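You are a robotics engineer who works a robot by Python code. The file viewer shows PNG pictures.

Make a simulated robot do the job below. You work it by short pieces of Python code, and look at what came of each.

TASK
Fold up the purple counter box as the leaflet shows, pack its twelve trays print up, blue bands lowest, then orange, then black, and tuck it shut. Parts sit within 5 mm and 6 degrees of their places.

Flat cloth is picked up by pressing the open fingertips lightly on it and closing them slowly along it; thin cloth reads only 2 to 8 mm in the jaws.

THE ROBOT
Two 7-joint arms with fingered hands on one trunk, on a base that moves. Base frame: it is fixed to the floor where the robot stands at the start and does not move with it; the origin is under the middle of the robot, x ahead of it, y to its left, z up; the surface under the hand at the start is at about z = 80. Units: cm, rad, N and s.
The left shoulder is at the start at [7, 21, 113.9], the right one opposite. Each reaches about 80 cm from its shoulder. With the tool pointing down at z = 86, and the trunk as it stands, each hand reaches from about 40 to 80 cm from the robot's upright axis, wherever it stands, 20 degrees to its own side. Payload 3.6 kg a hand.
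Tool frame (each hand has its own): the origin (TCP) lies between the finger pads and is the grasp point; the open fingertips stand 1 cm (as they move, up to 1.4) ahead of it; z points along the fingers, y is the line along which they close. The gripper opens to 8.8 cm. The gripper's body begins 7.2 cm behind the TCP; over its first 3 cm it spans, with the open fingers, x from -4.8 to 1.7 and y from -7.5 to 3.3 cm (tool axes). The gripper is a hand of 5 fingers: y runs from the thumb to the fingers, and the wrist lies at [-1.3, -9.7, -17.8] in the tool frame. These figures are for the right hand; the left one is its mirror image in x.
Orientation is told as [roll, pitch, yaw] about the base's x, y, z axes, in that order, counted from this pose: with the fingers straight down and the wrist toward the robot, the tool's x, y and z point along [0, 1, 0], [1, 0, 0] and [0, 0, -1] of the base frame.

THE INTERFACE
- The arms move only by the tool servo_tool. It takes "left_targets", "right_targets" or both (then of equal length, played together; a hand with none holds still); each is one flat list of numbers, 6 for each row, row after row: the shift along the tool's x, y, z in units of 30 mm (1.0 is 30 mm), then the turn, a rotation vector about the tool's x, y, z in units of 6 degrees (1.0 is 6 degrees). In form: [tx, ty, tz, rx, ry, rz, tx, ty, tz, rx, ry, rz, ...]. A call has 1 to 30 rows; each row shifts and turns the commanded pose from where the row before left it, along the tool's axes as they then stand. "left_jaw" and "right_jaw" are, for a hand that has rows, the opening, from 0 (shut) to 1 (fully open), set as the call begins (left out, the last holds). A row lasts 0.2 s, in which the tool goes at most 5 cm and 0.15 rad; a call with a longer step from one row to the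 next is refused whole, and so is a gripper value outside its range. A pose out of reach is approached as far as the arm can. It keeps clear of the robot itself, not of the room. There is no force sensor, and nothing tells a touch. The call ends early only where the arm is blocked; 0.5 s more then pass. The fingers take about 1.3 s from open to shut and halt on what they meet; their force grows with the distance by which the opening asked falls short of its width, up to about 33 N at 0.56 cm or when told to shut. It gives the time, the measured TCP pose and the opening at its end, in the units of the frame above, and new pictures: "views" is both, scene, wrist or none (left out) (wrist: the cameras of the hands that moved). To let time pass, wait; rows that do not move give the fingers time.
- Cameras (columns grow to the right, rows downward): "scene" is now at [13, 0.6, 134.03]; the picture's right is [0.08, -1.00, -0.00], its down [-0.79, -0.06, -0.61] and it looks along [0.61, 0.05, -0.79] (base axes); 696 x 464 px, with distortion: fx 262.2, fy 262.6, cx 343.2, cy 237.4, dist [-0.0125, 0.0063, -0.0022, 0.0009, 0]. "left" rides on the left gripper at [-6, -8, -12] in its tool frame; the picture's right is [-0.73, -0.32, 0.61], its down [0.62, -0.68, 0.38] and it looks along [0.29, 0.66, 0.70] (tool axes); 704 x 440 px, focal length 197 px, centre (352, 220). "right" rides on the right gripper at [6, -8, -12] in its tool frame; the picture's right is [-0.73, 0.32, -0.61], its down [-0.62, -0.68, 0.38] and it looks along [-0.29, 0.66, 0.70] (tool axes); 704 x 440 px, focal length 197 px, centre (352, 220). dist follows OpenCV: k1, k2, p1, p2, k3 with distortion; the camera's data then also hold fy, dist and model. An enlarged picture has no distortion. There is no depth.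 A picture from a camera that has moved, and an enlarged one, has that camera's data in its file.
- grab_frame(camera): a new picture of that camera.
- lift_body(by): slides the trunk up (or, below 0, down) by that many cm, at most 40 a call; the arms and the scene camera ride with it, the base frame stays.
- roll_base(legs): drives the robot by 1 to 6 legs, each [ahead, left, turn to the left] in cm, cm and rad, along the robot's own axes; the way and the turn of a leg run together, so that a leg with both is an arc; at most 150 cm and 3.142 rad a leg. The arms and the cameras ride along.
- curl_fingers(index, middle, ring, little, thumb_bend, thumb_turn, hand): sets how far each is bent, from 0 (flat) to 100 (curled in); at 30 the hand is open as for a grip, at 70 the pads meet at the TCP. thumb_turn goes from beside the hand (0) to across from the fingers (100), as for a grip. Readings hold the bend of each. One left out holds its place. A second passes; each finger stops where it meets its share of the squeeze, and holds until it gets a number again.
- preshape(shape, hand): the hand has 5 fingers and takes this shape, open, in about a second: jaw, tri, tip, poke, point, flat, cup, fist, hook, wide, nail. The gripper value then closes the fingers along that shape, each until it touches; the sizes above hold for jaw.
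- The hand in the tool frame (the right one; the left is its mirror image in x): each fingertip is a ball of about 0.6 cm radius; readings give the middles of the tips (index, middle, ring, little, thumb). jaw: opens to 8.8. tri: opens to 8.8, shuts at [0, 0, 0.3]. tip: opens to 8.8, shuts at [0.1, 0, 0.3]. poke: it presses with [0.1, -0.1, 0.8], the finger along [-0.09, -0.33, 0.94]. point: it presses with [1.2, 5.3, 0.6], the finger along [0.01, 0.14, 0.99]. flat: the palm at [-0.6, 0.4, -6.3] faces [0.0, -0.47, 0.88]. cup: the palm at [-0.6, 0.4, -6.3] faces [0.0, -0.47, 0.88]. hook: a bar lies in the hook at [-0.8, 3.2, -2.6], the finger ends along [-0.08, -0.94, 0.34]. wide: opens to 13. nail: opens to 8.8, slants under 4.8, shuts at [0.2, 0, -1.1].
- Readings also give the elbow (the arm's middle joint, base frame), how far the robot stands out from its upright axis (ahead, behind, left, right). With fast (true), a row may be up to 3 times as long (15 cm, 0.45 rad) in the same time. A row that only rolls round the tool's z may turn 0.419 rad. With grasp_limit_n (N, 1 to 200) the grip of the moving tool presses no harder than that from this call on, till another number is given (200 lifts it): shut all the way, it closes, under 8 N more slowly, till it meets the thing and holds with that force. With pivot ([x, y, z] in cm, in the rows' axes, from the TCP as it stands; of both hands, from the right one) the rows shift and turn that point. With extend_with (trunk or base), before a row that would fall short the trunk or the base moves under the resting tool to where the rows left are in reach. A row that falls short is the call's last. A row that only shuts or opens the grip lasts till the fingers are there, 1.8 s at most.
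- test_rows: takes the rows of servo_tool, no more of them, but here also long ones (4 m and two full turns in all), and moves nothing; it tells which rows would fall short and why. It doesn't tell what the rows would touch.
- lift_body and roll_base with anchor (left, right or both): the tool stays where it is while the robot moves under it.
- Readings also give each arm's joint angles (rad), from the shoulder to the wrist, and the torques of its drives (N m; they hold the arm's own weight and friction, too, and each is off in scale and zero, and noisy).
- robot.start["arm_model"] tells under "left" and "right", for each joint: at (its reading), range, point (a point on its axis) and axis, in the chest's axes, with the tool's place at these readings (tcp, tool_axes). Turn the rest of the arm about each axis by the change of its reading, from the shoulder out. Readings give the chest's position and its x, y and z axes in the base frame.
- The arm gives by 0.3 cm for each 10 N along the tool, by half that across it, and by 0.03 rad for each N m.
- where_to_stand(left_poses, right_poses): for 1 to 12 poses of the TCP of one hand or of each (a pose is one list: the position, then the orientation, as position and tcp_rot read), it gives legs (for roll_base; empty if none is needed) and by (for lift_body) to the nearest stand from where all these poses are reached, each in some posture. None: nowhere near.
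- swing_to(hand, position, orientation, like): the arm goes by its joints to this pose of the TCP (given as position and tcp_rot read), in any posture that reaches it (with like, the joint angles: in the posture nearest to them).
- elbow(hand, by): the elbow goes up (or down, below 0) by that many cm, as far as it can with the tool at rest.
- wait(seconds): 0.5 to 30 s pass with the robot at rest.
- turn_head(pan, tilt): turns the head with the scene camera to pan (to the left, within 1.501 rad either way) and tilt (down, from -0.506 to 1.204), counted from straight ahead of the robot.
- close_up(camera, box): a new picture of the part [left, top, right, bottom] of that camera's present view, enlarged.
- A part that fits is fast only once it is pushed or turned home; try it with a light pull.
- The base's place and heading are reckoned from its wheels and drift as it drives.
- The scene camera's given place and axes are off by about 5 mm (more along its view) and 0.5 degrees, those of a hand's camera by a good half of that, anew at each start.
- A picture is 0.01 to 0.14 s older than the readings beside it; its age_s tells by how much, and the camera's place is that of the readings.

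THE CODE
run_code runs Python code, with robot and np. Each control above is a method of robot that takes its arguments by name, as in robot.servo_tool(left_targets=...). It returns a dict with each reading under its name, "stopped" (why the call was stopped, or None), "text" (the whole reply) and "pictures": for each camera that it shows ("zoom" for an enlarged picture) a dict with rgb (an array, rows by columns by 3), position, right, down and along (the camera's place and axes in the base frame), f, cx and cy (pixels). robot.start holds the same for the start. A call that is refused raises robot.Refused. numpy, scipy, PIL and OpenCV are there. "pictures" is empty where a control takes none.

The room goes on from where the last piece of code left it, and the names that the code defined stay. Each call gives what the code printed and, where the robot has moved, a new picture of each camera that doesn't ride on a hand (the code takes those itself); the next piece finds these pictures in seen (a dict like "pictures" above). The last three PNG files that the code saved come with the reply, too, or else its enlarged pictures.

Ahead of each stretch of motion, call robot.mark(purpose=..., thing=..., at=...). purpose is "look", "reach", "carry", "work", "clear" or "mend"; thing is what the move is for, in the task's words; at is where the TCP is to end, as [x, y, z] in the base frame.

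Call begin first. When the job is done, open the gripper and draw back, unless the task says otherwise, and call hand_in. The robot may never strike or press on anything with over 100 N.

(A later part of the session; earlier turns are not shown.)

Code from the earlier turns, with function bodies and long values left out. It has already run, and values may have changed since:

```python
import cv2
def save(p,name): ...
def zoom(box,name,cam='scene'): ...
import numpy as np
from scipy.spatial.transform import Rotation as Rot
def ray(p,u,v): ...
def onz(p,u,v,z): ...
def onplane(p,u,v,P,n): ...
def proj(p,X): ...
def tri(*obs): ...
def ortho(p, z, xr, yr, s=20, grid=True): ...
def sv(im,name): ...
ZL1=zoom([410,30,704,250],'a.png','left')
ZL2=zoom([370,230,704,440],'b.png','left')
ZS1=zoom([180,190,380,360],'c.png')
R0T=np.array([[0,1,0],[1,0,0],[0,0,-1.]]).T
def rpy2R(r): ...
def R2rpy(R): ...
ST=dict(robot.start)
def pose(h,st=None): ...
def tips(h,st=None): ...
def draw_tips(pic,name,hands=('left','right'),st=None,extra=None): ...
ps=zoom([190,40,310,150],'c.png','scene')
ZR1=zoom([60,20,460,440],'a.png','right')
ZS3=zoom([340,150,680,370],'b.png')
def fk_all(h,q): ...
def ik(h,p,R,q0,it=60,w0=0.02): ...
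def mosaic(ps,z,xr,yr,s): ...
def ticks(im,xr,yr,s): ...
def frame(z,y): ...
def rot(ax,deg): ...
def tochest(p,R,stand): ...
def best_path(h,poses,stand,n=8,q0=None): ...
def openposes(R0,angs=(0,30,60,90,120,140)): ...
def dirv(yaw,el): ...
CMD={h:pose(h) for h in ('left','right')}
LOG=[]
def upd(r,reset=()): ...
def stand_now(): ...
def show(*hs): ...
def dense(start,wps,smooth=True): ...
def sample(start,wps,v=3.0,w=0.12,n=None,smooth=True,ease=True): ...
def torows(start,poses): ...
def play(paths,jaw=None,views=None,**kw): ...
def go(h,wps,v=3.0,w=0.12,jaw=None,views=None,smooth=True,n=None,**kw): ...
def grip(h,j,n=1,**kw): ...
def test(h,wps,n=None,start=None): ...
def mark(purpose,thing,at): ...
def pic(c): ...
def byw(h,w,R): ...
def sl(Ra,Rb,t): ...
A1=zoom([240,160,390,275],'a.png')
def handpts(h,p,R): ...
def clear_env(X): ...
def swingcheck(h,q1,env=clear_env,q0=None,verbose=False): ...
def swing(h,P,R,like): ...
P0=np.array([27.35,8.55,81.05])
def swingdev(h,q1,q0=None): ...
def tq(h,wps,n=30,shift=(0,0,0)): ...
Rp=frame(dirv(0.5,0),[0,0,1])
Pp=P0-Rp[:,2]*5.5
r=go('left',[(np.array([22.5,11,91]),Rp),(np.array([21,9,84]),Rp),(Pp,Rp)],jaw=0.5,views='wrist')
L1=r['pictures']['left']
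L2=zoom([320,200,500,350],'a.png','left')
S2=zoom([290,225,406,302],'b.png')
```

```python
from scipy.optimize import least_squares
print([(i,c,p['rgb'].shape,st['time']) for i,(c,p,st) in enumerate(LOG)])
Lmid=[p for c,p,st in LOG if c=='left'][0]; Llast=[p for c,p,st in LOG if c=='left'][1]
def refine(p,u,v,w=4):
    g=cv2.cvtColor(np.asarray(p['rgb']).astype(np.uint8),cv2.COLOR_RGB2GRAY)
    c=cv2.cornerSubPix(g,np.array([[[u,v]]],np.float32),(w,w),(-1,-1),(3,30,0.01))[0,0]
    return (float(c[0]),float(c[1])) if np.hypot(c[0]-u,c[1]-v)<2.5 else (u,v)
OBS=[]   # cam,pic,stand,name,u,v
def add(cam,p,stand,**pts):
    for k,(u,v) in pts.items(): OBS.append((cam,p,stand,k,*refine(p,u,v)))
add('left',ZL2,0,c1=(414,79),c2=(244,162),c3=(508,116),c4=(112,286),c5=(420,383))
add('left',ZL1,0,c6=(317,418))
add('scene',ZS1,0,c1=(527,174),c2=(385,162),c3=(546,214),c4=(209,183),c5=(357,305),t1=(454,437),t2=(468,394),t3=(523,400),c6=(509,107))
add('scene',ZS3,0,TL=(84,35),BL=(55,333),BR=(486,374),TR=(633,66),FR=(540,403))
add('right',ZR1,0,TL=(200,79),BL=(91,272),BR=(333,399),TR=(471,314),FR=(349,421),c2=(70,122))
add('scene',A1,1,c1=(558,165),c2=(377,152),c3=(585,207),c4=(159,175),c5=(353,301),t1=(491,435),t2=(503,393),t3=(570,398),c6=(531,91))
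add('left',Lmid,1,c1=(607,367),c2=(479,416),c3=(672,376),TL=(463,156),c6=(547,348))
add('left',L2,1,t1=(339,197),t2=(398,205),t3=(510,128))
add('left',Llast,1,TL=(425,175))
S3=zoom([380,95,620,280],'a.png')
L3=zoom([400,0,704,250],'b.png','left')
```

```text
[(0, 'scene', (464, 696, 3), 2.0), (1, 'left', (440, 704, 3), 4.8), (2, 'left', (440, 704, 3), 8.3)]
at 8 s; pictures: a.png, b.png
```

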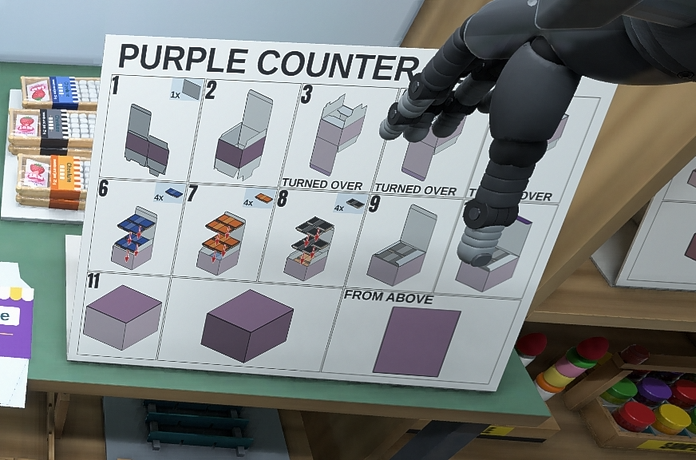

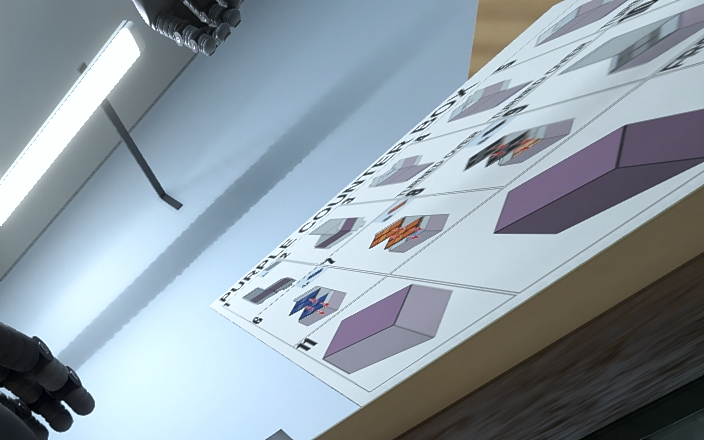

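```python
add('scene',S3,1,TL=(106,35),BL=(72,360),BR=(496,391),TR=(617,84),FR=(551,417),b1=(85,314),b2=(162,303),b3=(202,316),c6=(1,218))
add('left',L3,1,TL=(209,305),b1=(323,358),b2=(411,285),b3=(496,233))
add('scene',ZS3,0,b1=(70,293),b2=(147,284),b3=(187,302))
add('right',ZR1,0,b1=(107,263),b2=(176,277),b3=(194,305))
CAL={c:np.zeros(6) for c in ('scene','left','right')}
def corr(p,cam,e=None,se=None):
    e=CAL[cam] if e is None else e
    M=np.stack([p['right'],p['down'],p['along']],1).astype(float); pos=np.array(p['position'],float)+M@e[:3]; M=M@Rot.from_rotvec(e[3:]).as_matrix()
    if se is not None:
        Q=Rot.from_rotvec([0,0,se[2]]).as_matrix(); pos=Q@pos+[se[0],se[1],0]; M=Q@M
    return dict(p,position=pos,right=M[:,0],down=M[:,1],along=M[:,2])
KNOWN=[]  # cam,pic,X,u,v,sigma cm
T_=tips('left')
for i,uv in ((0,(319,294)),(1,(279,294)),(2,(239,297)),(3,(199,320))): KNOWN.append(('scene',S2,T_[i],*uv,0.35))
for i,uv in ((0,(181,85)),(1,(146,114)),(2,(108,134))): KNOWN.append(('left',L2,T_[i],*uv,0.25))
T0=tips('left',robot.start)
for i,uv in ((0,(380,270)),(1,(347,270)),(2,(314,260))): KNOWN.append(('scene',ps,T0[i],*uv,0.3))
def BA(ref,planar=(),verbose=True):
    names=sorted({o[3] for o in OBS}); names=[n for n in names if sum(o[3]==n for o in OBS)>1]
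    stands=sorted({o[2] for o in OBS}-{ref})
    X0=np.array([tri(*[(o[1],o[4],o[5]) for o in OBS if o[3]==n])[0] for n in names])
    cams=['scene','left','right']; ns=len(stands)
    def res(x):
        E={c:x[6*i:6*i+6] for i,c in enumerate(cams)}; S={s:x[18+3*i:21+3*i] for i,s in enumerate(stands)}; X=dict(zip(names,x[19+3*ns:].reshape(-1,3))); out=[]
        for cam,p,s,n,u,v in OBS:
            if n not in X: continue
            q=corr(p,cam,E[cam],S.get(s)); out+=list((proj(q,X[n])[0]-[u,v])/np.hypot(1.0,0.0018*p['f']))
        for cam,p,Xk,u,v,sg in KNOWN:
            q=corr(p,cam,E[cam]); out+=list((proj(q,Xk)[0]-[u,v])/p['f']*((Xk-q['position'])@q['along'])/sg)
        out+=list(E['scene']/[0.45,0.45,0.8,0.008,0.008,0.008])
        for c in cams[1:]: out+=list(E[c]/[0.25,0.25,0.45,0.005,0.005,0.005])
        for s in stands: out+=list(S[s]/[0.4,0.4,0.005])
        for n,dz in planar: out.append((X[n][2]-dz-x[18+3*ns])/0.06)
        out.append((x[18+3*ns]-80)/3)
        return np.array(out)
    sol=least_squares(res,np.r_[np.zeros(18+3*ns),80.5,X0.ravel()],loss='soft_l1',x_scale='jac'); x=sol.x
    sd=np.sqrt(np.diag(np.linalg.inv(sol.jac.T@sol.jac)))
    for i,c in enumerate(cams): CAL[c]=x[6*i:6*i+6]; print(c,x[6*i:6*i+3],np.degrees(x[6*i+3:6*i+6]),'sd',sd[6*i:6*i+3],np.degrees(sd[6*i+3:6*i+6]))
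    print('stands',x[18:18+3*ns],'table',x[18+3*ns],sd[18+3*ns],'rms',np.sqrt(np.mean(sol.fun**2)),'max',np.abs(sol.fun).max())
    X=dict(zip(names,x[19+3*ns:].reshape(-1,3)))
    if verbose: print({k:list(np.round(v,2).tolist()) for k,v in X.items()})
    return X
XB=BA(1,planar=[('c1',0.05),('c2',0.05),('c3',0.12),('c4',0.12),('c5',0.12),('t1',0.03),('t2',0.03),('t3',0.03),('FR',0)])
```

```text
scene [-0.28  0.39  0.1 ] [-0.    0.13  0.52] sd [0.24 0.26 0.2 ] [0.23 0.23 0.14]
left [ 0.07 -0.06  0.37] [ 0.28 -0.12  0.21] sd [0.12 0.13 0.19] [0.21 0.22 0.18]
right [-0.1  -0.06  0.34] [-0.15  0.35 -0.1 ] sd [0.2  0.18 0.2 ] [0.23 0.28 0.21]
stands [ 0.17  0.03 -0.  ] table 79.97980000542891 0.11033621052228643 rms 1.3794511774686116 max 12.414319212680835
{'BL': [35.0, -2.32, 80.24], 'BR': [33.66, -44.58, 80.33], 'FR': [31.45, -48.98, 79.97], 'TL': [49.86, -2.84, 106.65], 'TR': [49.83, -46.6, 105.34], 'b1': [37.0, -3.45, 85.31], 'b2': [38.11, -10.95, 86.4], 'b3': [36.72, -14.91, 85.26], 'c1': [49.16, 2.85, 80.03], 'c2': [49.68, 16.11, 80.06], 'c3': [45.04, 0.98, 80.08], 'c4': [46.22, 31.68, 80.11], 'c5': [35.58, 16.07, 80.09], 'c6': [56.64, 5.0, 80.48], 't1': [26.06, 6.77, 80.01], 't2': [29.17, 6.06, 80.02], 't3': [29.02, 2.02, 80.0]}
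at 8 s; pictures: none, as the robot has not moved
```

```python
for cam,p,s,n,u,v in OBS:
    if n in XB:
        e=proj(corr(p,cam),XB[n])[0]-[u,v]
        if np.linalg.norm(e)>3.5: print(cam,s,n,e)
OBS=[o for o in OBS if not (o[0]=='right' and o[3] in('b3','b2'))]
XB=BA(1,planar=[('c1',0.05),('c2',0.05),('c3',0.12),('c4',0.12),('c5',0.12),('t1',0.03),('t2',0.03),('t3',0.03),('FR',0)])
A1c=corr(A1,'scene')
for n,uv in dict(TLc=(159,175),BLc=(119,282),mid=(353,301),midtop=(378,190),TRc=(585,207),BRc=(581,319),t1=(491,435),t1l=(388,427),lidL=(213,35),lidR=(389,47)).items(): print(n,onz(A1c,*refine(A1,*uv),80.1))
```

```text
left 0 c5 [-2.82 -4.12]
scene 0 c5 [-2.56 -2.93]
scene 0 TL [ 0.52 -4.3 ]
scene 1 BL [-5.63 -0.35]
scene 1 TR [ 11.75 -19.1 ]
scene 1 b3 [-0.58  5.19]
right 0 b1 [ 1.34 -7.19]
right 0 b3 [ 3.24 -2.36]
scene [-0.32  0.35  0.07] [-0.05  0.17  0.52] sd [0.25 0.26 0.2 ] [0.23 0.23 0.14]
left [ 0.09 -0.06  0.39] [ 0.25 -0.12  0.23] sd [0.12 0.13 0.19] [0.21 0.22 0.18]
right [-0.07 -0.02  0.3 ] [-0.18  0.34 -0.09] sd [0.2  0.19 0.2 ] [0.24 0.28 0.21]
stands [ 0.19  0.02 -0.  ] table 79.9716095028953 0.10996233665030669 rms 1.3861823538098519 max 12.941053206708103
{'BL': [34.97, -2.33, 80.28], 'BR': [33.61, -44.58, 80.4], 'FR': [31.43, -49.04, 79.97], 'TL': [49.89, -2.84, 106.63], 'TR': [49.64, -46.39, 105.52], 'b1': [36.99, -3.44, 85.3], 'b2': [38.01, -10.89, 86.37], 'b3': [36.97, -15.02, 85.31], 'c1': [49.16, 2.85, 80.02], 'c2': [49.68, 16.11, 80.06], 'c3': [45.04, 0.98, 80.07], 'c4': [46.22, 31.69, 80.1], 'c5': [35.58, 16.07, 80.08], 'c6': [56.65, 5.0, 80.46], 't1': [26.06, 6.77, 80.0], 't2': [29.17, 6.06, 80.01], 't3': [29.02, 2.02, 79.99]}
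TLc [46.24 31.67 80.1 ]
BLc [36.2  31.85 80.1 ]
mid [35.57 16.15 80.1 ]
midtop [45.6  15.65 80.1 ]
TRc [45.01  0.99 80.1 ]
BRc [35.04  1.24 80.1 ]
t1 [25.99  6.73 80.1 ]
t1l [26.22 12.76 80.1 ]
lidL [62.3  30.97 80.1 ]
lidR [61.7  16.57 80.1 ]
at 8 s; pictures: none, as the robot has not moved
```

```python
OBS=[o for o in OBS if o[3]!='TR']
TZ=80.0
P0=np.array([27.3,8.85,80.12]); O=np.array([35.69,17.25,80.05]); a=np.array([0.9995,-0.032,0])
mark('reach','purple counter box',P0)
r=go('left',[(P0+[-3,0,0.1],Rp),(P0,Rp)],v=2.0)
r=grip('left',0.0,grasp_limit_n=20,views='wrist'); show('left'); print(ST['left_fingertips'],ST['left_bend'])
def cz(box,name,cam='scene',hands=(),extra=None):
    p=corr(robot.close_up(camera=cam,box=[int(b) for b in box])['pictures']['zoom'],cam)
    draw_tips(p,name,hands,extra=extra); return p
L2=cz([300,180,480,330],'a.png','left',['left'])
S2=cz([290,225,406,302],'b.png','scene',['left'])
```

```text
left p [27.4   8.9  80.08] z [ 1.    0.01 -0.  ] y [ 0. -0.  1.] err [ 0.1   0.05 -0.04] 0.3deg gap 0.0 q [ 0.07  0.18 -0.91  1.31 -2.29 -1.29  2.31]
[[-0.56, 0.19, 0.27], [0.99, 0.37, 0.17], [2.28, 0.17, 0.12], [3.65, 0.24, -0.93], [0.02, -0.54, 0.22]] [70.0, 71.0, 71.0, 72.0, 70.0, 100.0]
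at 12 s; pictures: scene, a.png, b.png
```

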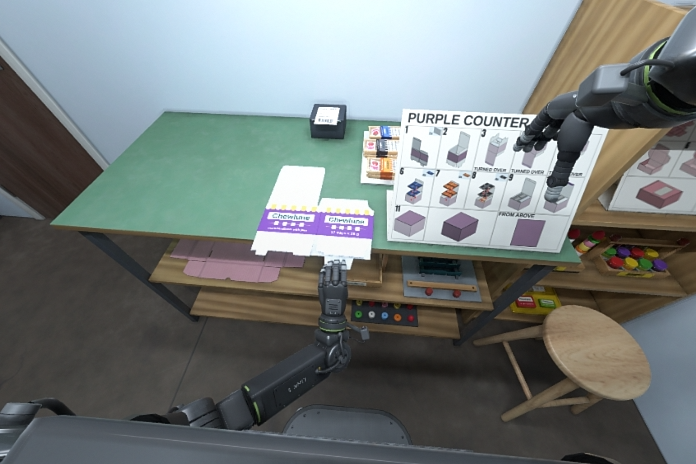

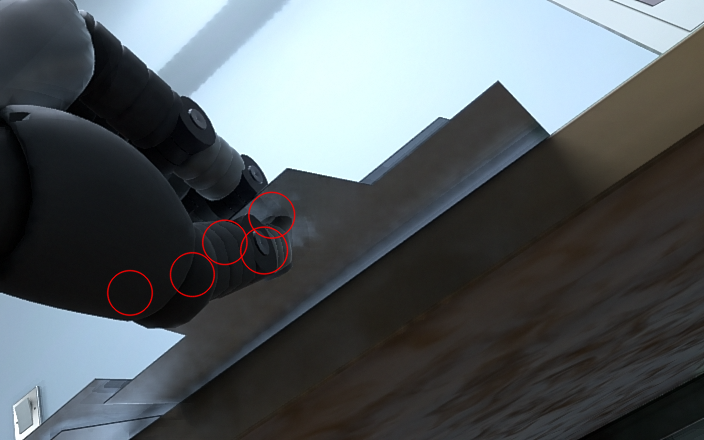

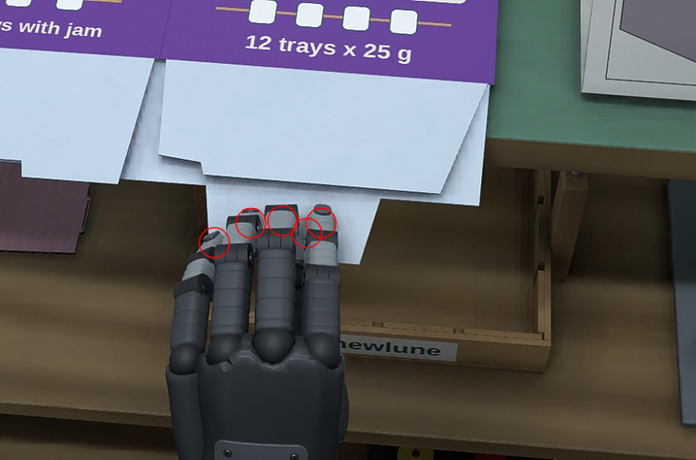

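```python
P0=CMD['left'][0].copy()
def op(t): return (O+rot(a,-t)@(P0-O),rot(a,-t)@Rp)
mark('work','purple counter box',op(35)[0])
r=play({'left':[op(t) for t in (3,8,14,20,26,31,35)]}); show('left'); print(ST['left_fingertips'],ST['left_bend'])
L2=cz([250,130,550,400],'a.png','left')
S2=cz([230,150,410,290],'b.png','scene')
```

```text
left p [27.42 10.6  85.23] z [ 1.    0.   -0.02] y [0.02 0.57 0.82] err [0.07 0.14 0.15] 0.4deg gap 0.0 q [-0.01  0.1  -0.83  1.53 -2.06 -1.33  2.55]
[[-0.51, 0.16, 0.48], [0.83, 0.39, 0.19], [2.36, 0.27, 0.0], [3.53, 0.13, -1.0], [-0.02, -0.47, 0.19]] [70.0, 71.0, 71.0, 72.0, 70.0, 100.0]
at 14 s; pictures: scene, a.png, b.png
```

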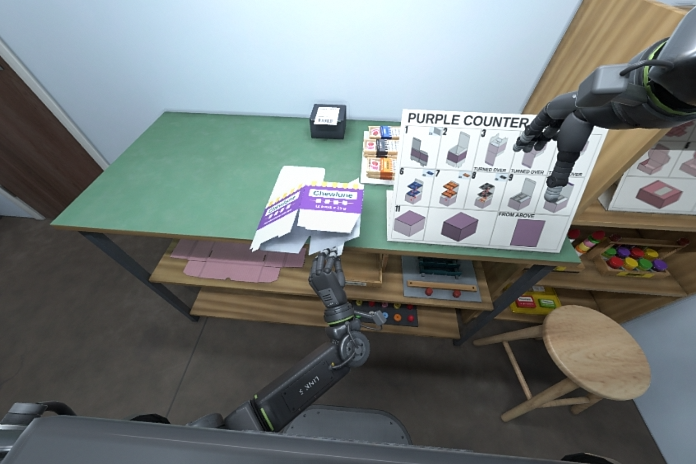

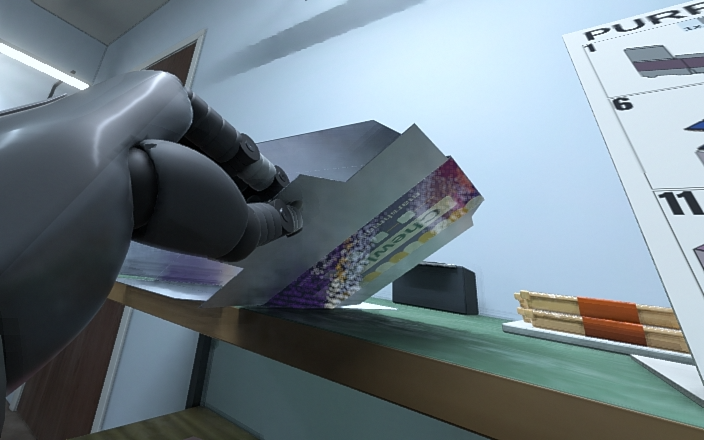

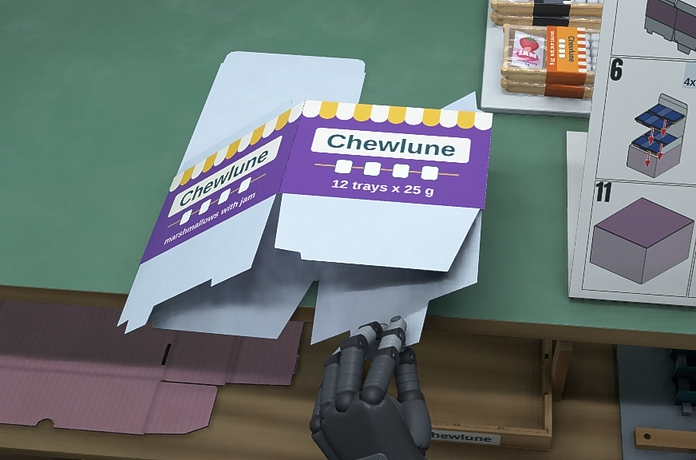

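```python
mark('work','purple counter box',op(90)[0])
r=play({'left':[op(t) for t in (39,46,53,60,67,74,81,87,90)]}); show('left'); print(ST['left_fingertips'],ST['left_bend'],ST['left_joint torques'])
L2=cz([250,100,600,440],'a.png','left')
S2=cz([200,130,400,290],'b.png','scene')
```

```text
left p [27.51 17.61 88.78] z [ 1.   -0.03 -0.04] y [0.03 1.   0.  ] err [-0.07  0.03  0.07] 0.3deg gap 0.0 q [-0.15  0.02 -0.63  1.98 -1.52 -1.24  2.81]
[[-0.51, 0.16, 0.48], [0.97, 0.28, 0.2], [2.36, 0.27, 0.0], [3.6, 0.16, -1.04], [-0.02, -0.47, 0.19]] [70.0, 71.0, 71.0, 72.0, 71.0, 100.0] [2.1, -2.59, 0.04, 4.03, -0.72, 0.21, 0.13]
at 17 s; pictures: scene, a.png, b.png
```

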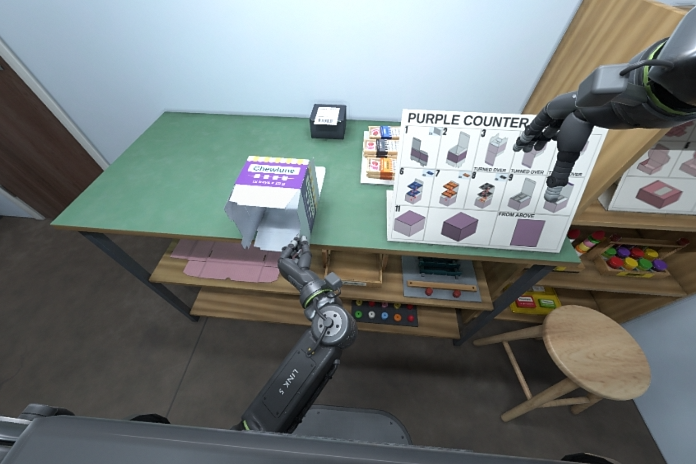

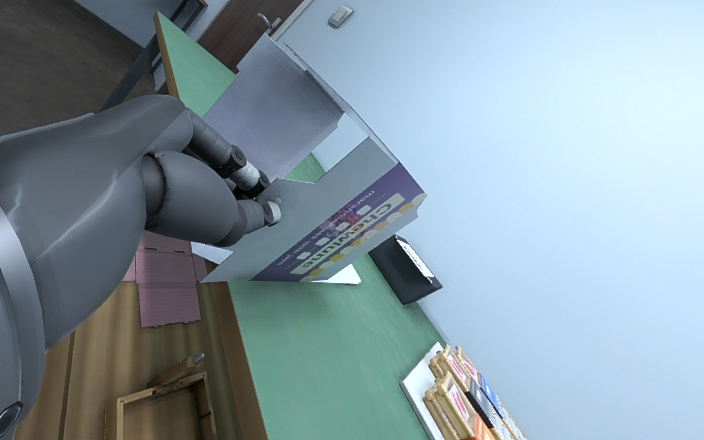

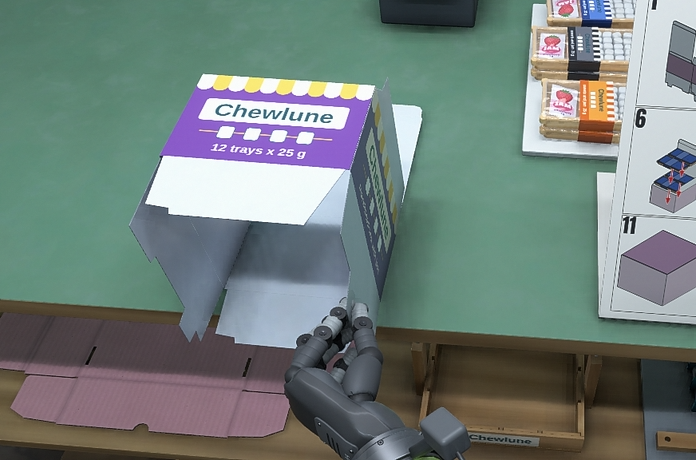

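```python
mark('work','purple counter box',op(118)[0])
r=play({'left':[op(t) for t in (94,101,108,114,118)]}); show('left')
S2=cz([170,130,370,290],'a.png','scene')
mark('work','purple counter box',op(90)[0])
r=play({'left':[op(t) for t in (114,107,100,94,90)]}); show('left')
S3=cz([200,130,400,290],'b.png','scene')
L2=cz([250,100,600,440],'c.png','left')
```

```text
left p [27.52 21.55 87.92] z [ 1.   -0.05 -0.03] y [ 0.03  0.89 -0.46] err [-0.19 -0.09  0.25] 0.5deg gap 0.0 q [-0.22  0.01 -0.46  2.17 -1.1  -1.18  2.91]
left p [27.57 17.57 88.81] z [ 1.   -0.03 -0.04] y [0.03 1.   0.  ] err [-0.01 -0.01  0.1 ] 0.2deg gap 0.0 q [-0.15  0.02 -0.63  1.99 -1.51 -1.24  2.81]
at 20 s; pictures: scene, a.png, b.png, c.png
```

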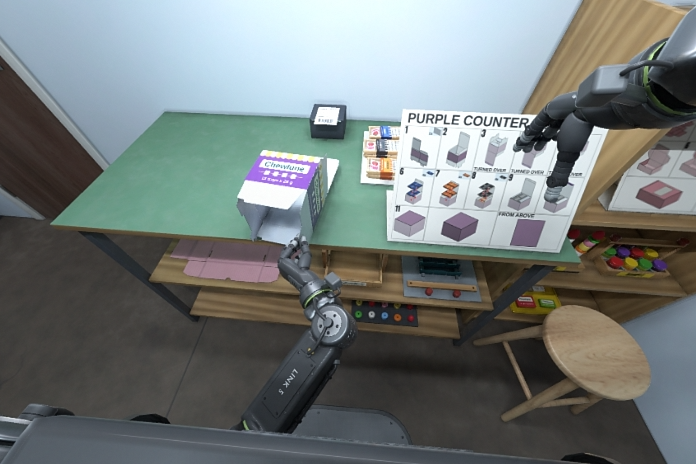

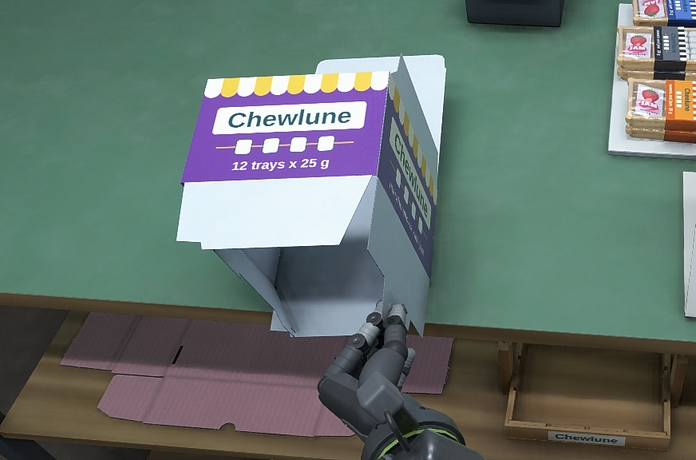

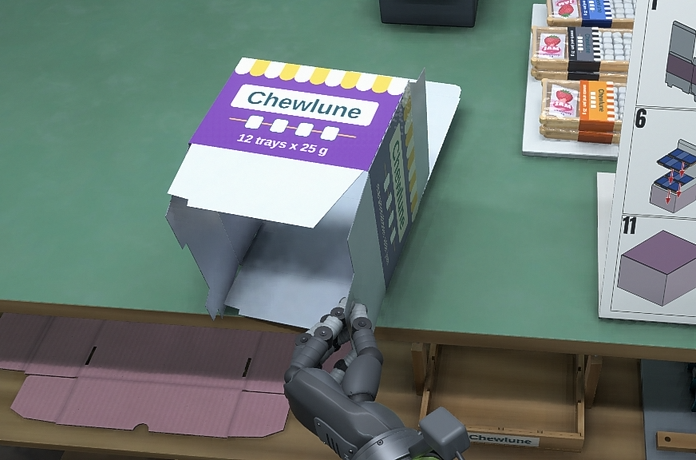

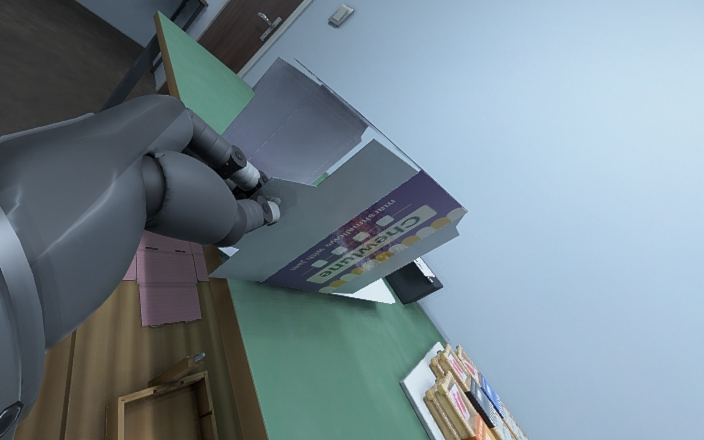

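```python
LL,WW,HH=16.03,14.57,10.03
# flap outlines (s along hinge from first corner, d depth)
FL={'N':('B','C',0,[(0.2,0),(0.45,6.2),(1.83,6.06),(2.04,7.43),(4.53,7.43),(4.72,5.84),(11.27,5.85),(11.5,6.62),(15.44,6.61),(15.83,0)]),
    'T':('D','A',0,[(0.2,0),(0.4,6.05),(4.4,6.03),(4.99,9.15),(11.03,9.15),(11.6,6.03),(15.63,6.05),(15.83,0)]),
    'F':('C','D',0,[(0.34,0),(0.85,5.0),(2.71,5.22),(2.83,5.76),(12.52,5.78),(14.23,0)]),
    'K':('A','B',0,[(0.34,0),(2.05,5.78),(11.74,5.76),(11.86,5.22),(13.72,5.0),(14.23,0)]),
    'w':('D','A',1,[(0.27,0),(1.63,1.54),(2.0,3.95),(15.2,3.95),(15.8,0)]),
    'n':('B','C',1,[(0.23,0),(0.8,1.4),(14.0,1.4),(14.46,0.6),(15.76,0)]),
    'l':('A','B',1,[(0.1,0),(0.1,16.03),(14.47,16.03),(14.47,0)])}
def boxpts(b):
    R=b['R']; ph=np.radians(b['phi']); e2=np.array([np.cos(ph),np.sin(ph),0]); ez=np.array([0,0,1.])
    c={'A':np.zeros(3),'B':np.array([WW,0,0.])}; c['C']=c['B']+LL*e2; c['D']=LL*e2; P={}
    for k in 'ABCD': P[k+'0']=c[k]; P[k+'1']=c[k]+HH*ez
    for f,(k1,k2,top,poly) in FL.items():
        u=c[k2]-c[k1]; u/=np.linalg.norm(u); inw=np.cross(ez,u); t=np.radians(b[f]); out=ez if top else -ez
        dv=np.cos(t)*out+np.sin(t)*inw; o=c[k1]+top*HH*ez
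        for i,(s,d) in enumerate(poly): P[f+'_%d'%i]=o+s*u+d*dv
        if f=='l':
            t2=t+np.radians(b['t']); d2=np.cos(t2)*out+np.sin(t2)*inw
            for i,(s,d) in enumerate([(0.3,0),(0.35,1.4),(1.1,2.05),(13.47,2.05),(14.22,1.4),(14.27,0)]): P['t_%d'%i]=o+s*u+16.03*dv+d*d2
    return {k:b['p']+R@v for k,v in P.items()}
def boxedges(b):
    P=boxpts(b); E=[(P[k+'0'],P[k+'1']) for k in 'ABCD']
    for i in '01':
        for k1,k2 in ('AB','BC','CD','DA'): E.append((P[k1+i],P[k2+i]))
    for f in list(FL)+['t']:
        i=0
        while f+'_%d'%(i+1) in P: E.append((P[f+'_%d'%i],P[f+'_%d'%(i+1)])); i+=1
    return E
def drawbox(p,b,name,hands=(),extra=None):
    im=np.ascontiguousarray(np.asarray(p['rgb']).astype(np.uint8))
    for X,Y in boxedges(b):
        if min((X-p['position'])@p['along'],(Y-p['position'])@p['along'])<1: continue
        (u,v),(u2,v2)=proj(p,[X,Y])
        if max(abs(u),abs(v),abs(u2),abs(v2))<4000: cv2.line(im,(int(u*8),int(v*8)),(int(u2*8),int(v2*8)),(255,60,0),1,cv2.LINE_AA,3)
    draw_tips(dict(p,rgb=im),name,hands,extra=extra)
def fitbox(b,obs,free=('phi',),flat=None,posefree=True):
    # obs: list of (pic,{name:(u,v)})
    def mk(x):
        c=dict(b); c['p']=b['p']+x[:3]; c['R']=Rot.from_rotvec(x[3:6]).as_matrix()@b['R']
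        for i,k in enumerate(free): c[k]=b[k]+x[6+i]
        return c
    def res(x):
        c=mk(x); P=boxpts(c); out=[]
        for p,d in obs:
            for k,uv in d.items(): out+=list((proj(p,P[k])[0]-uv)/np.hypot(1.0,0.0015*p['f']))
        out+=list(x[:3]/(20 if posefree else 0.01))+list(x[3:6]/(2 if posefree else 0.0002))+list(x[6:]/200)
        for k in flat or (): out.append((P[k][2]-TZ-0.05)/0.04)
        return np.array(out)
    s=least_squares(res,np.zeros(6+len(free)),loss='soft_l1',x_scale='jac'); c=mk(s.x); P=boxpts(c)
    print('fit',{k:round(float(c[k]),1) for k in free},'A0',c['p'],'e1',c['R'][:,0],'ez',c['R'][:,2],'res',[(k,round(float(np.linalg.norm(proj(p,P[k])[0]-uv)),1)) for p,d in obs for k,uv in d.items()])
    return c
BX=dict(p=O.copy(),R=np.stack([np.cross([0,0,1],a),[0,0,1],a],1),phi=90,N=0,T=0,F=0,K=0,w=0,n=0,l=0,t=0)
B118=fitbox(BX,[(S2,{'C1':(208,79),'D1':(389,71),'C0':(181,182),'D0':(378,176),'A0':(431,279),'F_1':(177,241),'F_4':(340,245),'w_2':(402,55),'T_1':(368,250),'T_6':(424,335)})],free=('phi','F','T','w'))
drawbox(S2,B118,'a.png')
B90=fitbox(BX,[(S3,{'C1':(240,58),'D1':(408,80),'C0':(189,144),'D0':(367,172),'A0':(385,283),'F_1':(167,194),'F_4':(312,227),'w_2':(426,68),'T_1':(347,240),'K_4':(224,303)}),(L2,{'D0':(419,172),'D1':(467,210),'A0':(260,283),'T_1':(375,140),'T_6':(214,274),'w_3':(333,294),'N_8':(279,57)})],free=('phi','F','T','w','N','K'))
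drawbox(S3,B90,'b.png'); drawbox(L2,B90,'c.png')
```

```text
fit {'phi': 86.6, 'F': 0.1, 'T': 1.6, 'w': -2.2} A0 [37.52 20.9  80.66] e1 [-0.07  1.   -0.03] ez [0.98 0.08 0.21] res [('C1', 0.6), ('D1', 1.1), ('C0', 0.4), ('D0', 1.1), ('A0', 0.2), ('F_1', 1.5), ('F_4', 0.2), ('w_2', 1.7), ('T_1', 0.2), ('T_6', 2.2)]
fit {'phi': 94.5, 'F': -0.7, 'T': -4.2, 'w': -4.0, 'N': 7.1, 'K': 10.2} A0 [36.44 17.03 80.68] e1 [ 0.18  0.98 -0.03] ez [ 0.98 -0.18  0.1 ] res [('C1', 1.0), ('D1', 0.9), ('C0', 1.0), ('D0', 1.1), ('A0', 7.8), ('F_1', 1.2), ('F_4', 1.3), ('w_2', 1.0), ('T_1', 0.6), ('K_4', 1.5), ('D0', 2.0), ('D1', 1.2), ('A0', 4.3), ('T_1', 2.1), ('T_6', 3.3), ('w_3', 21.8), ('N_8', 0.1)]
at 20 s; pictures: a.png, b.png, c.png
```

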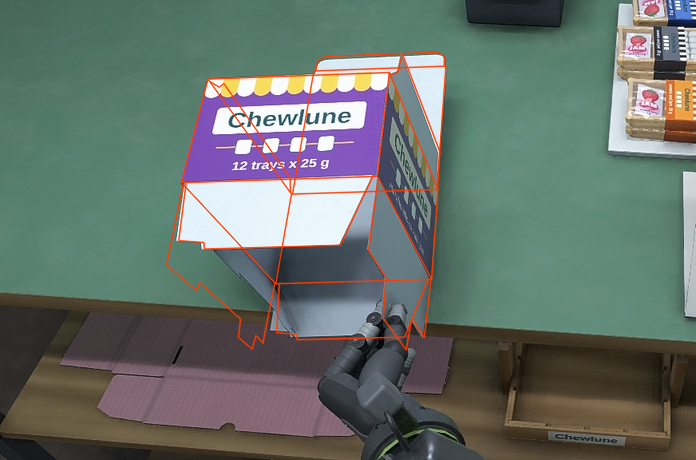

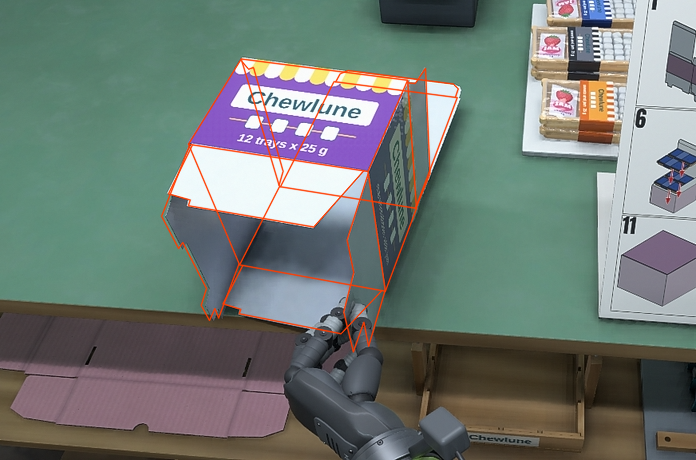

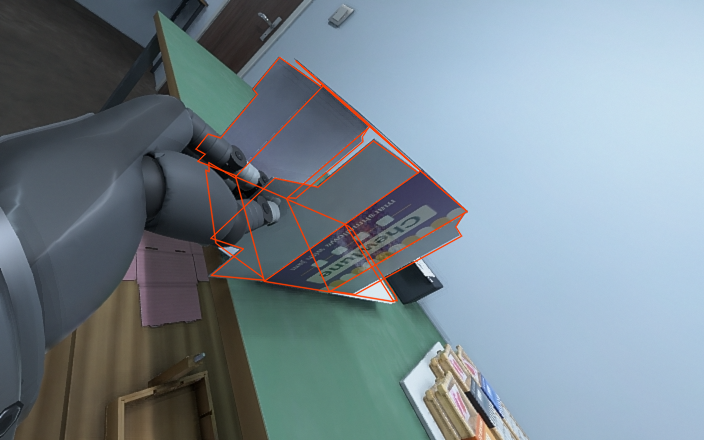

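```python
def carry(h,b,pn,Rn,frm=None):
    p,R=frm or CMD[h]; Q=Rn@b['R'].T; return (np.array(pn,float)+Q@(p-b['p']),Q@R)
an=dirv(-1.5,0); Rn=np.stack([np.cross([0,0,1],an),[0,0,1],an],1)
Rn2=rot(an,-1.5)@Rn
w1=carry('left',B90,[34.3,17.2,80.55],Rn2); w2=carry('left',B90,[34.0,17.2,80.2],Rn)
print(w2,tq('left',[w1,w2],n=6))
mark('carry','purple counter box',w2[0])
r=go('left',[w1,w2],v=1.0,w=0.04); show('left')
S2=cz([200,130,400,290],'a.png','scene')
r=grip('left',0.07,n=2); show('left')
S3=cz([200,130,400,290],'b.png','scene')
L2=cz([250,100,600,440],'c.png','left')
```

```text
(array([25.98, 16.09, 89.03]), array([[-0.14, -0.12,  0.98],
       [ 0.03,  0.99,  0.13],
       [-0.99,  0.04, -0.13]])) every row is in reach
left p [25.97 16.11 89.11] z [ 0.98  0.13 -0.13] y [-0.12  0.99  0.04] err [-0.01  0.02  0.08] 0.1deg gap 0.0 q [-0.14 -0.11 -0.67  1.93 -1.62 -1.42  2.69]
left p [25.98 16.09 89.09] z [ 0.98  0.13 -0.14] y [-0.12  0.99  0.05] err [ 0.   -0.    0.06] 0.3deg gap 0.56 q [-0.14 -0.11 -0.67  1.93 -1.61 -1.42  2.69]
at 23 s; pictures: scene, a.png, b.png, c.png
```

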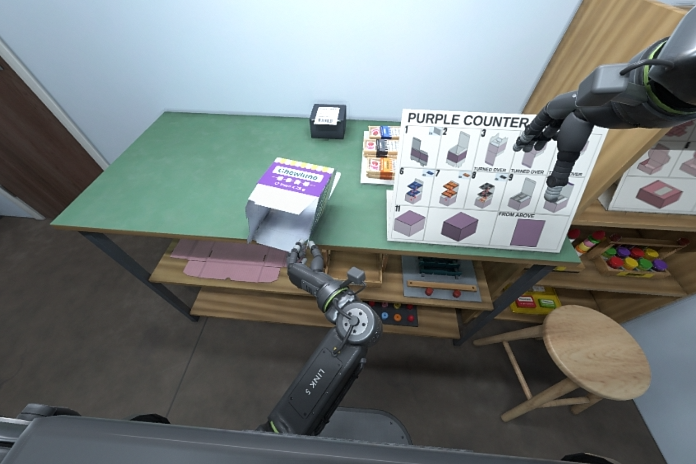

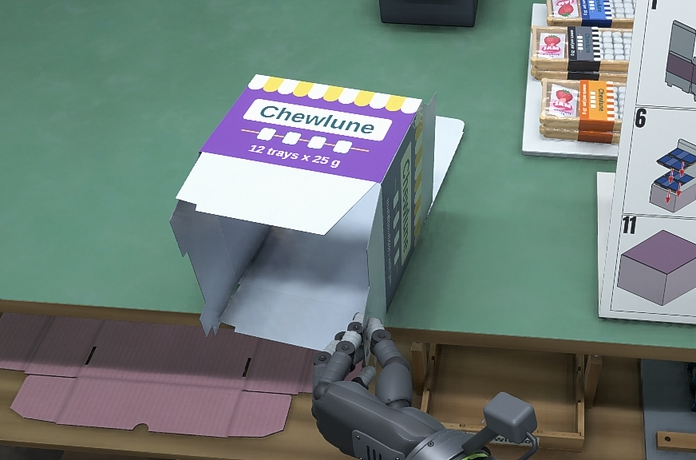

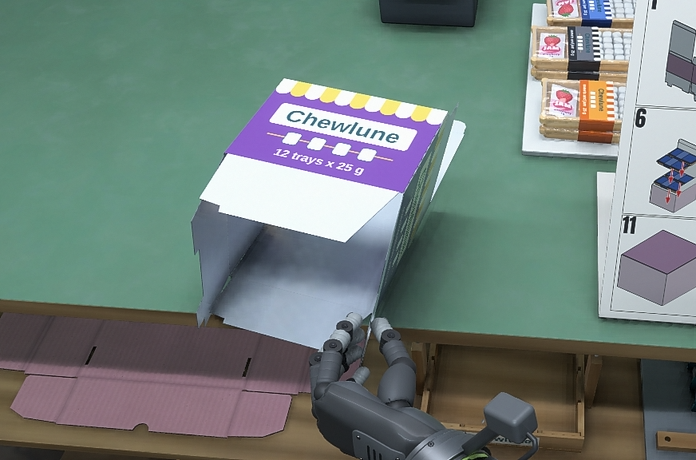

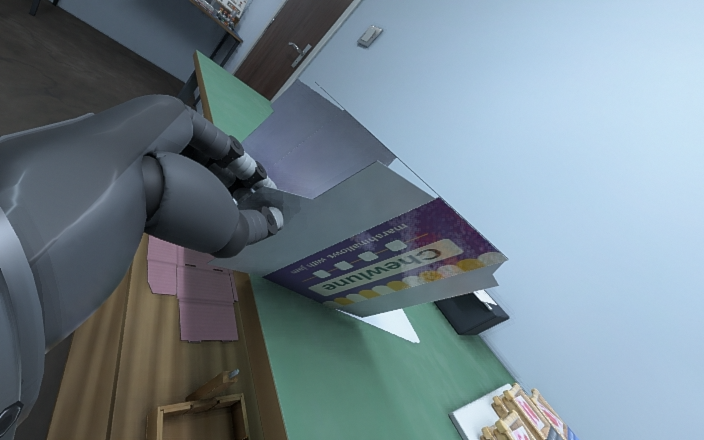

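```python
Ba=fitbox(dict(B90,R=Rn,p=np.array([34,17,80.1])),[(S2,{'C1':(256,74),'D1':(421,100),'C0':(202,151),'D0':(381,182),'F_1':(176,197),'F_4':(325,234),'w_2':(436,91),'T_1':(365,249),'K_4':(217,321),'N_8':(170,222)})],free=('phi','F','T','w','N','K'),flat=['B0'])
drawbox(S2,Ba,'a.png',['left'])
Bb=fitbox(Ba,[(S3,{'C1':(284,79),'D1':(446,112),'C0':(226,153),'D0':(404,192),'F_1':(200,197),'F_4':(346,242),'w_2':(458,104),'K_4':(212,313),'N_8':(191,220)}),(L2,{'D0':(438,197),'D1':(508,259),'A0':(263,278),'T_1':(378,161),'w_2':(498,287),'w_3':(359,317),'N_8':(298,80)})],free=('phi','F','T','w','N','K'))
drawbox(S3,Bb,'b.png',['left']); drawbox(L2,Bb,'c.png',['left'])
```

```text
fit {'phi': 96.5, 'F': -1.4, 'T': -8.7, 'w': -2.2, 'N': 7.7, 'K': 5.6} A0 [34.43 17.02 80.22] e1 [ 0.19  0.98 -0.01] ez [ 0.98 -0.19  0.01] res [('C1', 0.4), ('D1', 0.8), ('C0', 2.3), ('D0', 1.1), ('F_1', 1.5), ('F_4', 0.7), ('w_2', 0.2), ('T_1', 0.3), ('K_4', 0.0), ('N_8', 1.7)]
fit {'phi': 103.7, 'F': -0.1, 'T': -10.0, 'w': -0.4, 'N': 7.8, 'K': 9.0} A0 [34.01 17.51 80.27] e1 [0.24 0.97 0.  ] ez [ 0.97 -0.24 -0.02] res [('C1', 0.7), ('D1', 2.0), ('C0', 1.3), ('D0', 0.6), ('F_1', 1.2), ('F_4', 1.1), ('w_2', 0.9), ('K_4', 2.5), ('N_8', 0.0), ('D0', 0.5), ('D1', 1.3), ('A0', 0.5), ('T_1', 0.3), ('w_2', 2.0), ('w_3', 4.0), ('N_8', 0.9)]
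at 23 s; pictures: a.png, b.png, c.png
```

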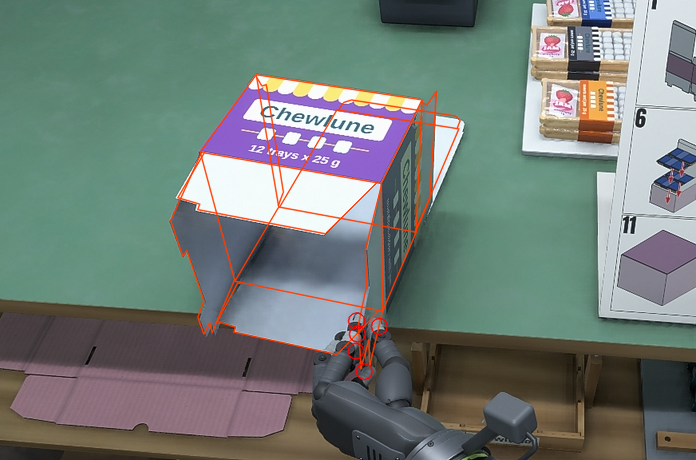

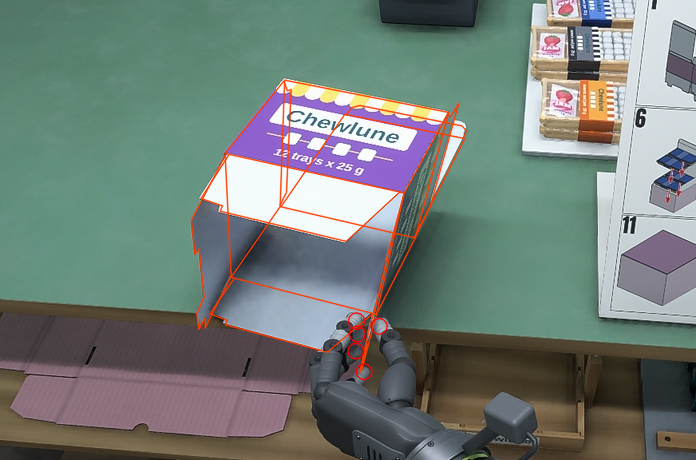

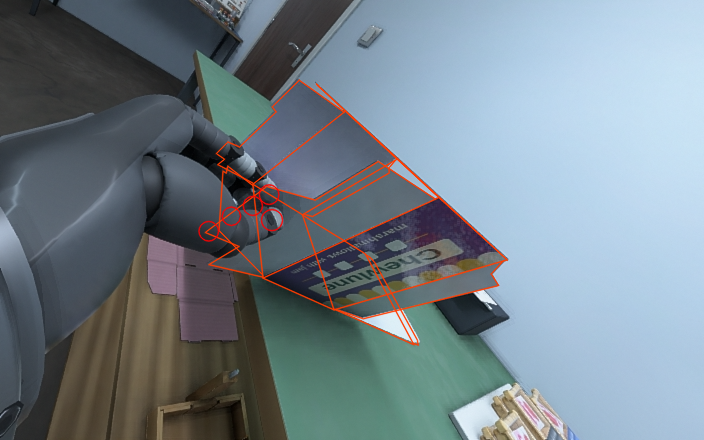

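```python
Bc=fitbox(dict(BX),[(S2,{'C1':(202,74),'D1':(373,85),'C0':(161,155),'D0':(350,169),'F_1':(145,203),'F_4':(303,224),'w_2':(385,78),'K_4':(217,333),'N_8':(129,226),'A0':(380,298)})],free=('phi','F','w','N','K'),flat=['B0'])
pz=cz([230,150,410,290],'a.png')
Bd=fitbox(dict(BX,phi=145),[(pz,{'C1':(304,101),'D1':(493,112),'C0':(281,193),'D0':(485,208),'F_1':(274,248),'F_4':(447,271),'w_2':(474,92),'B0':(141,263),'T_1':(477,283),'T_6':(311,344)})],free=('phi','F','w','T'),flat=['B0'])
cz([280,200,340,260],'a.png',hands=['left']); cz([310,180,450,300],'b.png','left',hands=['left']); print(ST['left_fingertips'])
P=boxpts(Bb); n_=np.cross(P['T_1']-P['T_0'],P['T_7']-P['T_0']); n_/=np.linalg.norm(n_); print(n_,(tips('left')-P['T_0'])@n_, tips('left'),P['T_3'],P['T_4'])
```

```text
fit {'phi': 87.7, 'F': -1.1, 'w': 0.5, 'N': -0.7, 'K': -1.8} A0 [35.87 17.5  79.96] e1 [0.04 1.   0.01] ez [ 1.   -0.04  0.03] res [('C1', 0.3), ('D1', 0.8), ('C0', 1.6), ('D0', 1.0), ('F_1', 1.1), ('F_4', 0.7), ('w_2', 2.0), ('K_4', 0.5), ('N_8', 0.7), ('A0', 2.0)]
fit {'phi': 143.0, 'F': 0.1, 'w': -1.0, 'T': -5.1} A0 [35.63 17.48 80.05] e1 [ 0.04  1.   -0.  ] ez [ 1.   -0.04  0.01] res [('C1', 2.0), ('D1', 1.1), ('C0', 2.3), ('D0', 1.5), ('F_1', 1.5), ('F_4', 0.2), ('w_2', 1.6), ('B0', 1.5), ('T_1', 0.5), ('T_6', 0.7)]
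[[-0.45, 0.75, 0.4], [0.85, 0.79, 0.32], [2.45, 1.01, 0.06], [3.62, 0.41, -1.01], [-0.06, -0.9, 0.18]]
[-0.06 -0.97 -0.24] [-1.1  -0.84 -0.67  0.32  0.61] [[26.35 16.87 89.52]
 [26.08 16.94 88.24]
 [25.57 17.17 86.7 ]
 [24.43 16.47 85.66]
 [26.27 15.22 89.08]] [24.49 15.54 90.81] [24.7  16.97 84.95]
at 23 s; pictures: a.png, b.png
```

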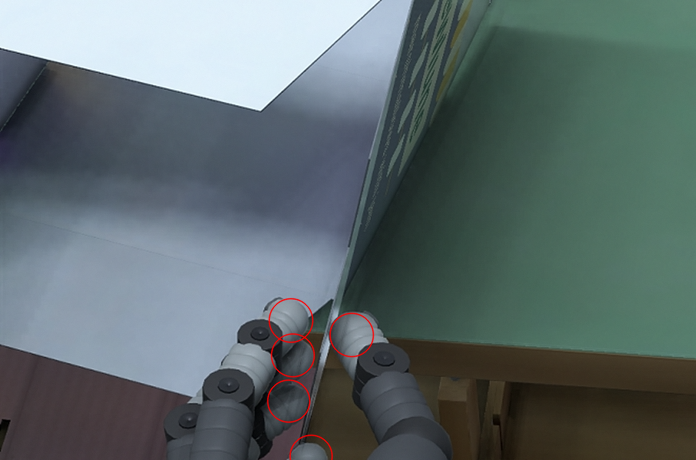

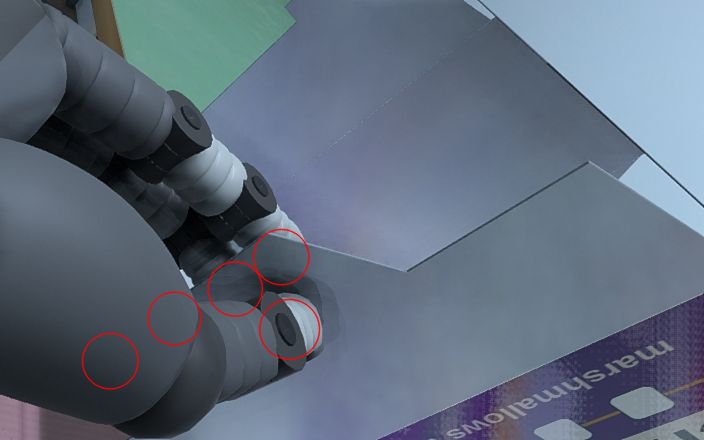

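```python
def bframe(b,u,v,w): return b['p']+b['R']@np.array([u,v,w],float)
yawb=np.degrees(np.arctan2(Bb['R'][1,2],Bb['R'][0,2])); an=dirv(yawb,0)
BX=dict(Bb,R=np.stack([np.cross([0,0,1],an),[0,0,1],an],1),p=np.array([Bb['p'][0],Bb['p'][1],TZ+0.05]))
def toppt(b,phi,u=6.5,w=5.2): return bframe(b,u+LL*np.cos(np.radians(phi)),LL*np.sin(np.radians(phi)),w)
Rt=rot([0,0,1],55)@R0T
Pt=toppt(BX,103.7)+[0,0,0.9]; print(Pt,toppt(BX,90))
W=[(np.array([30,2,108]),rot([0,0,1],30)@R0T),(Pt+[-1.5,-3,5],Rt),(Pt+[0,0,1.0],Rt)]
print(tq('right',W+[(Pt,Rt),(toppt(BX,90)+[0,0,0.6],Rt)],n=20))
mark('reach','purple counter box',Pt)
r=go('right',W,v=3.5,w=0.13,jaw=0.6,views='wrist'); show('right'); print(ST['right_fingertips'],ST['right_joint torques'])
Rw=corr(r['pictures']['right'],'right'); drawbox(Rw,BX,'a.png',['right'])
S3=cz([200,100,400,260],'b.png','scene',['right'])
```

```text
[39.7  18.91 96.52] [40.6  22.6  96.08]
right hand would fall short: row 10, 11, 12, 13, 14, 15, 16, 17, 18, 19, 20 (row 10: joint 1, 2 at its end (1 is at the shoulder); short by 2.0 cm and 0.052 rad; another posture of the arm reaches the last pose; with extend_with t
right p [ 30.94   3.17 107.43] z [ 0.  0. -1.] y [0.84 0.54 0.  ] err [ -8.76 -15.74   9.91] 22.3deg gap 5.31 q [-1.15  2.56  1.44  1.92  1.46 -1.09  0.86]
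[[0.54, 3.22, 0.27], [-0.93, 3.15, 0.29], [-2.25, 3.35, -0.01], [-3.55, 3.52, -0.99], [-0.02, -3.34, 0.32]] [11.53, 0.07, 6.65, -1.18, -0.1, 0.41, 0.08]
at 26 s; pictures: scene, a.png, b.png
```

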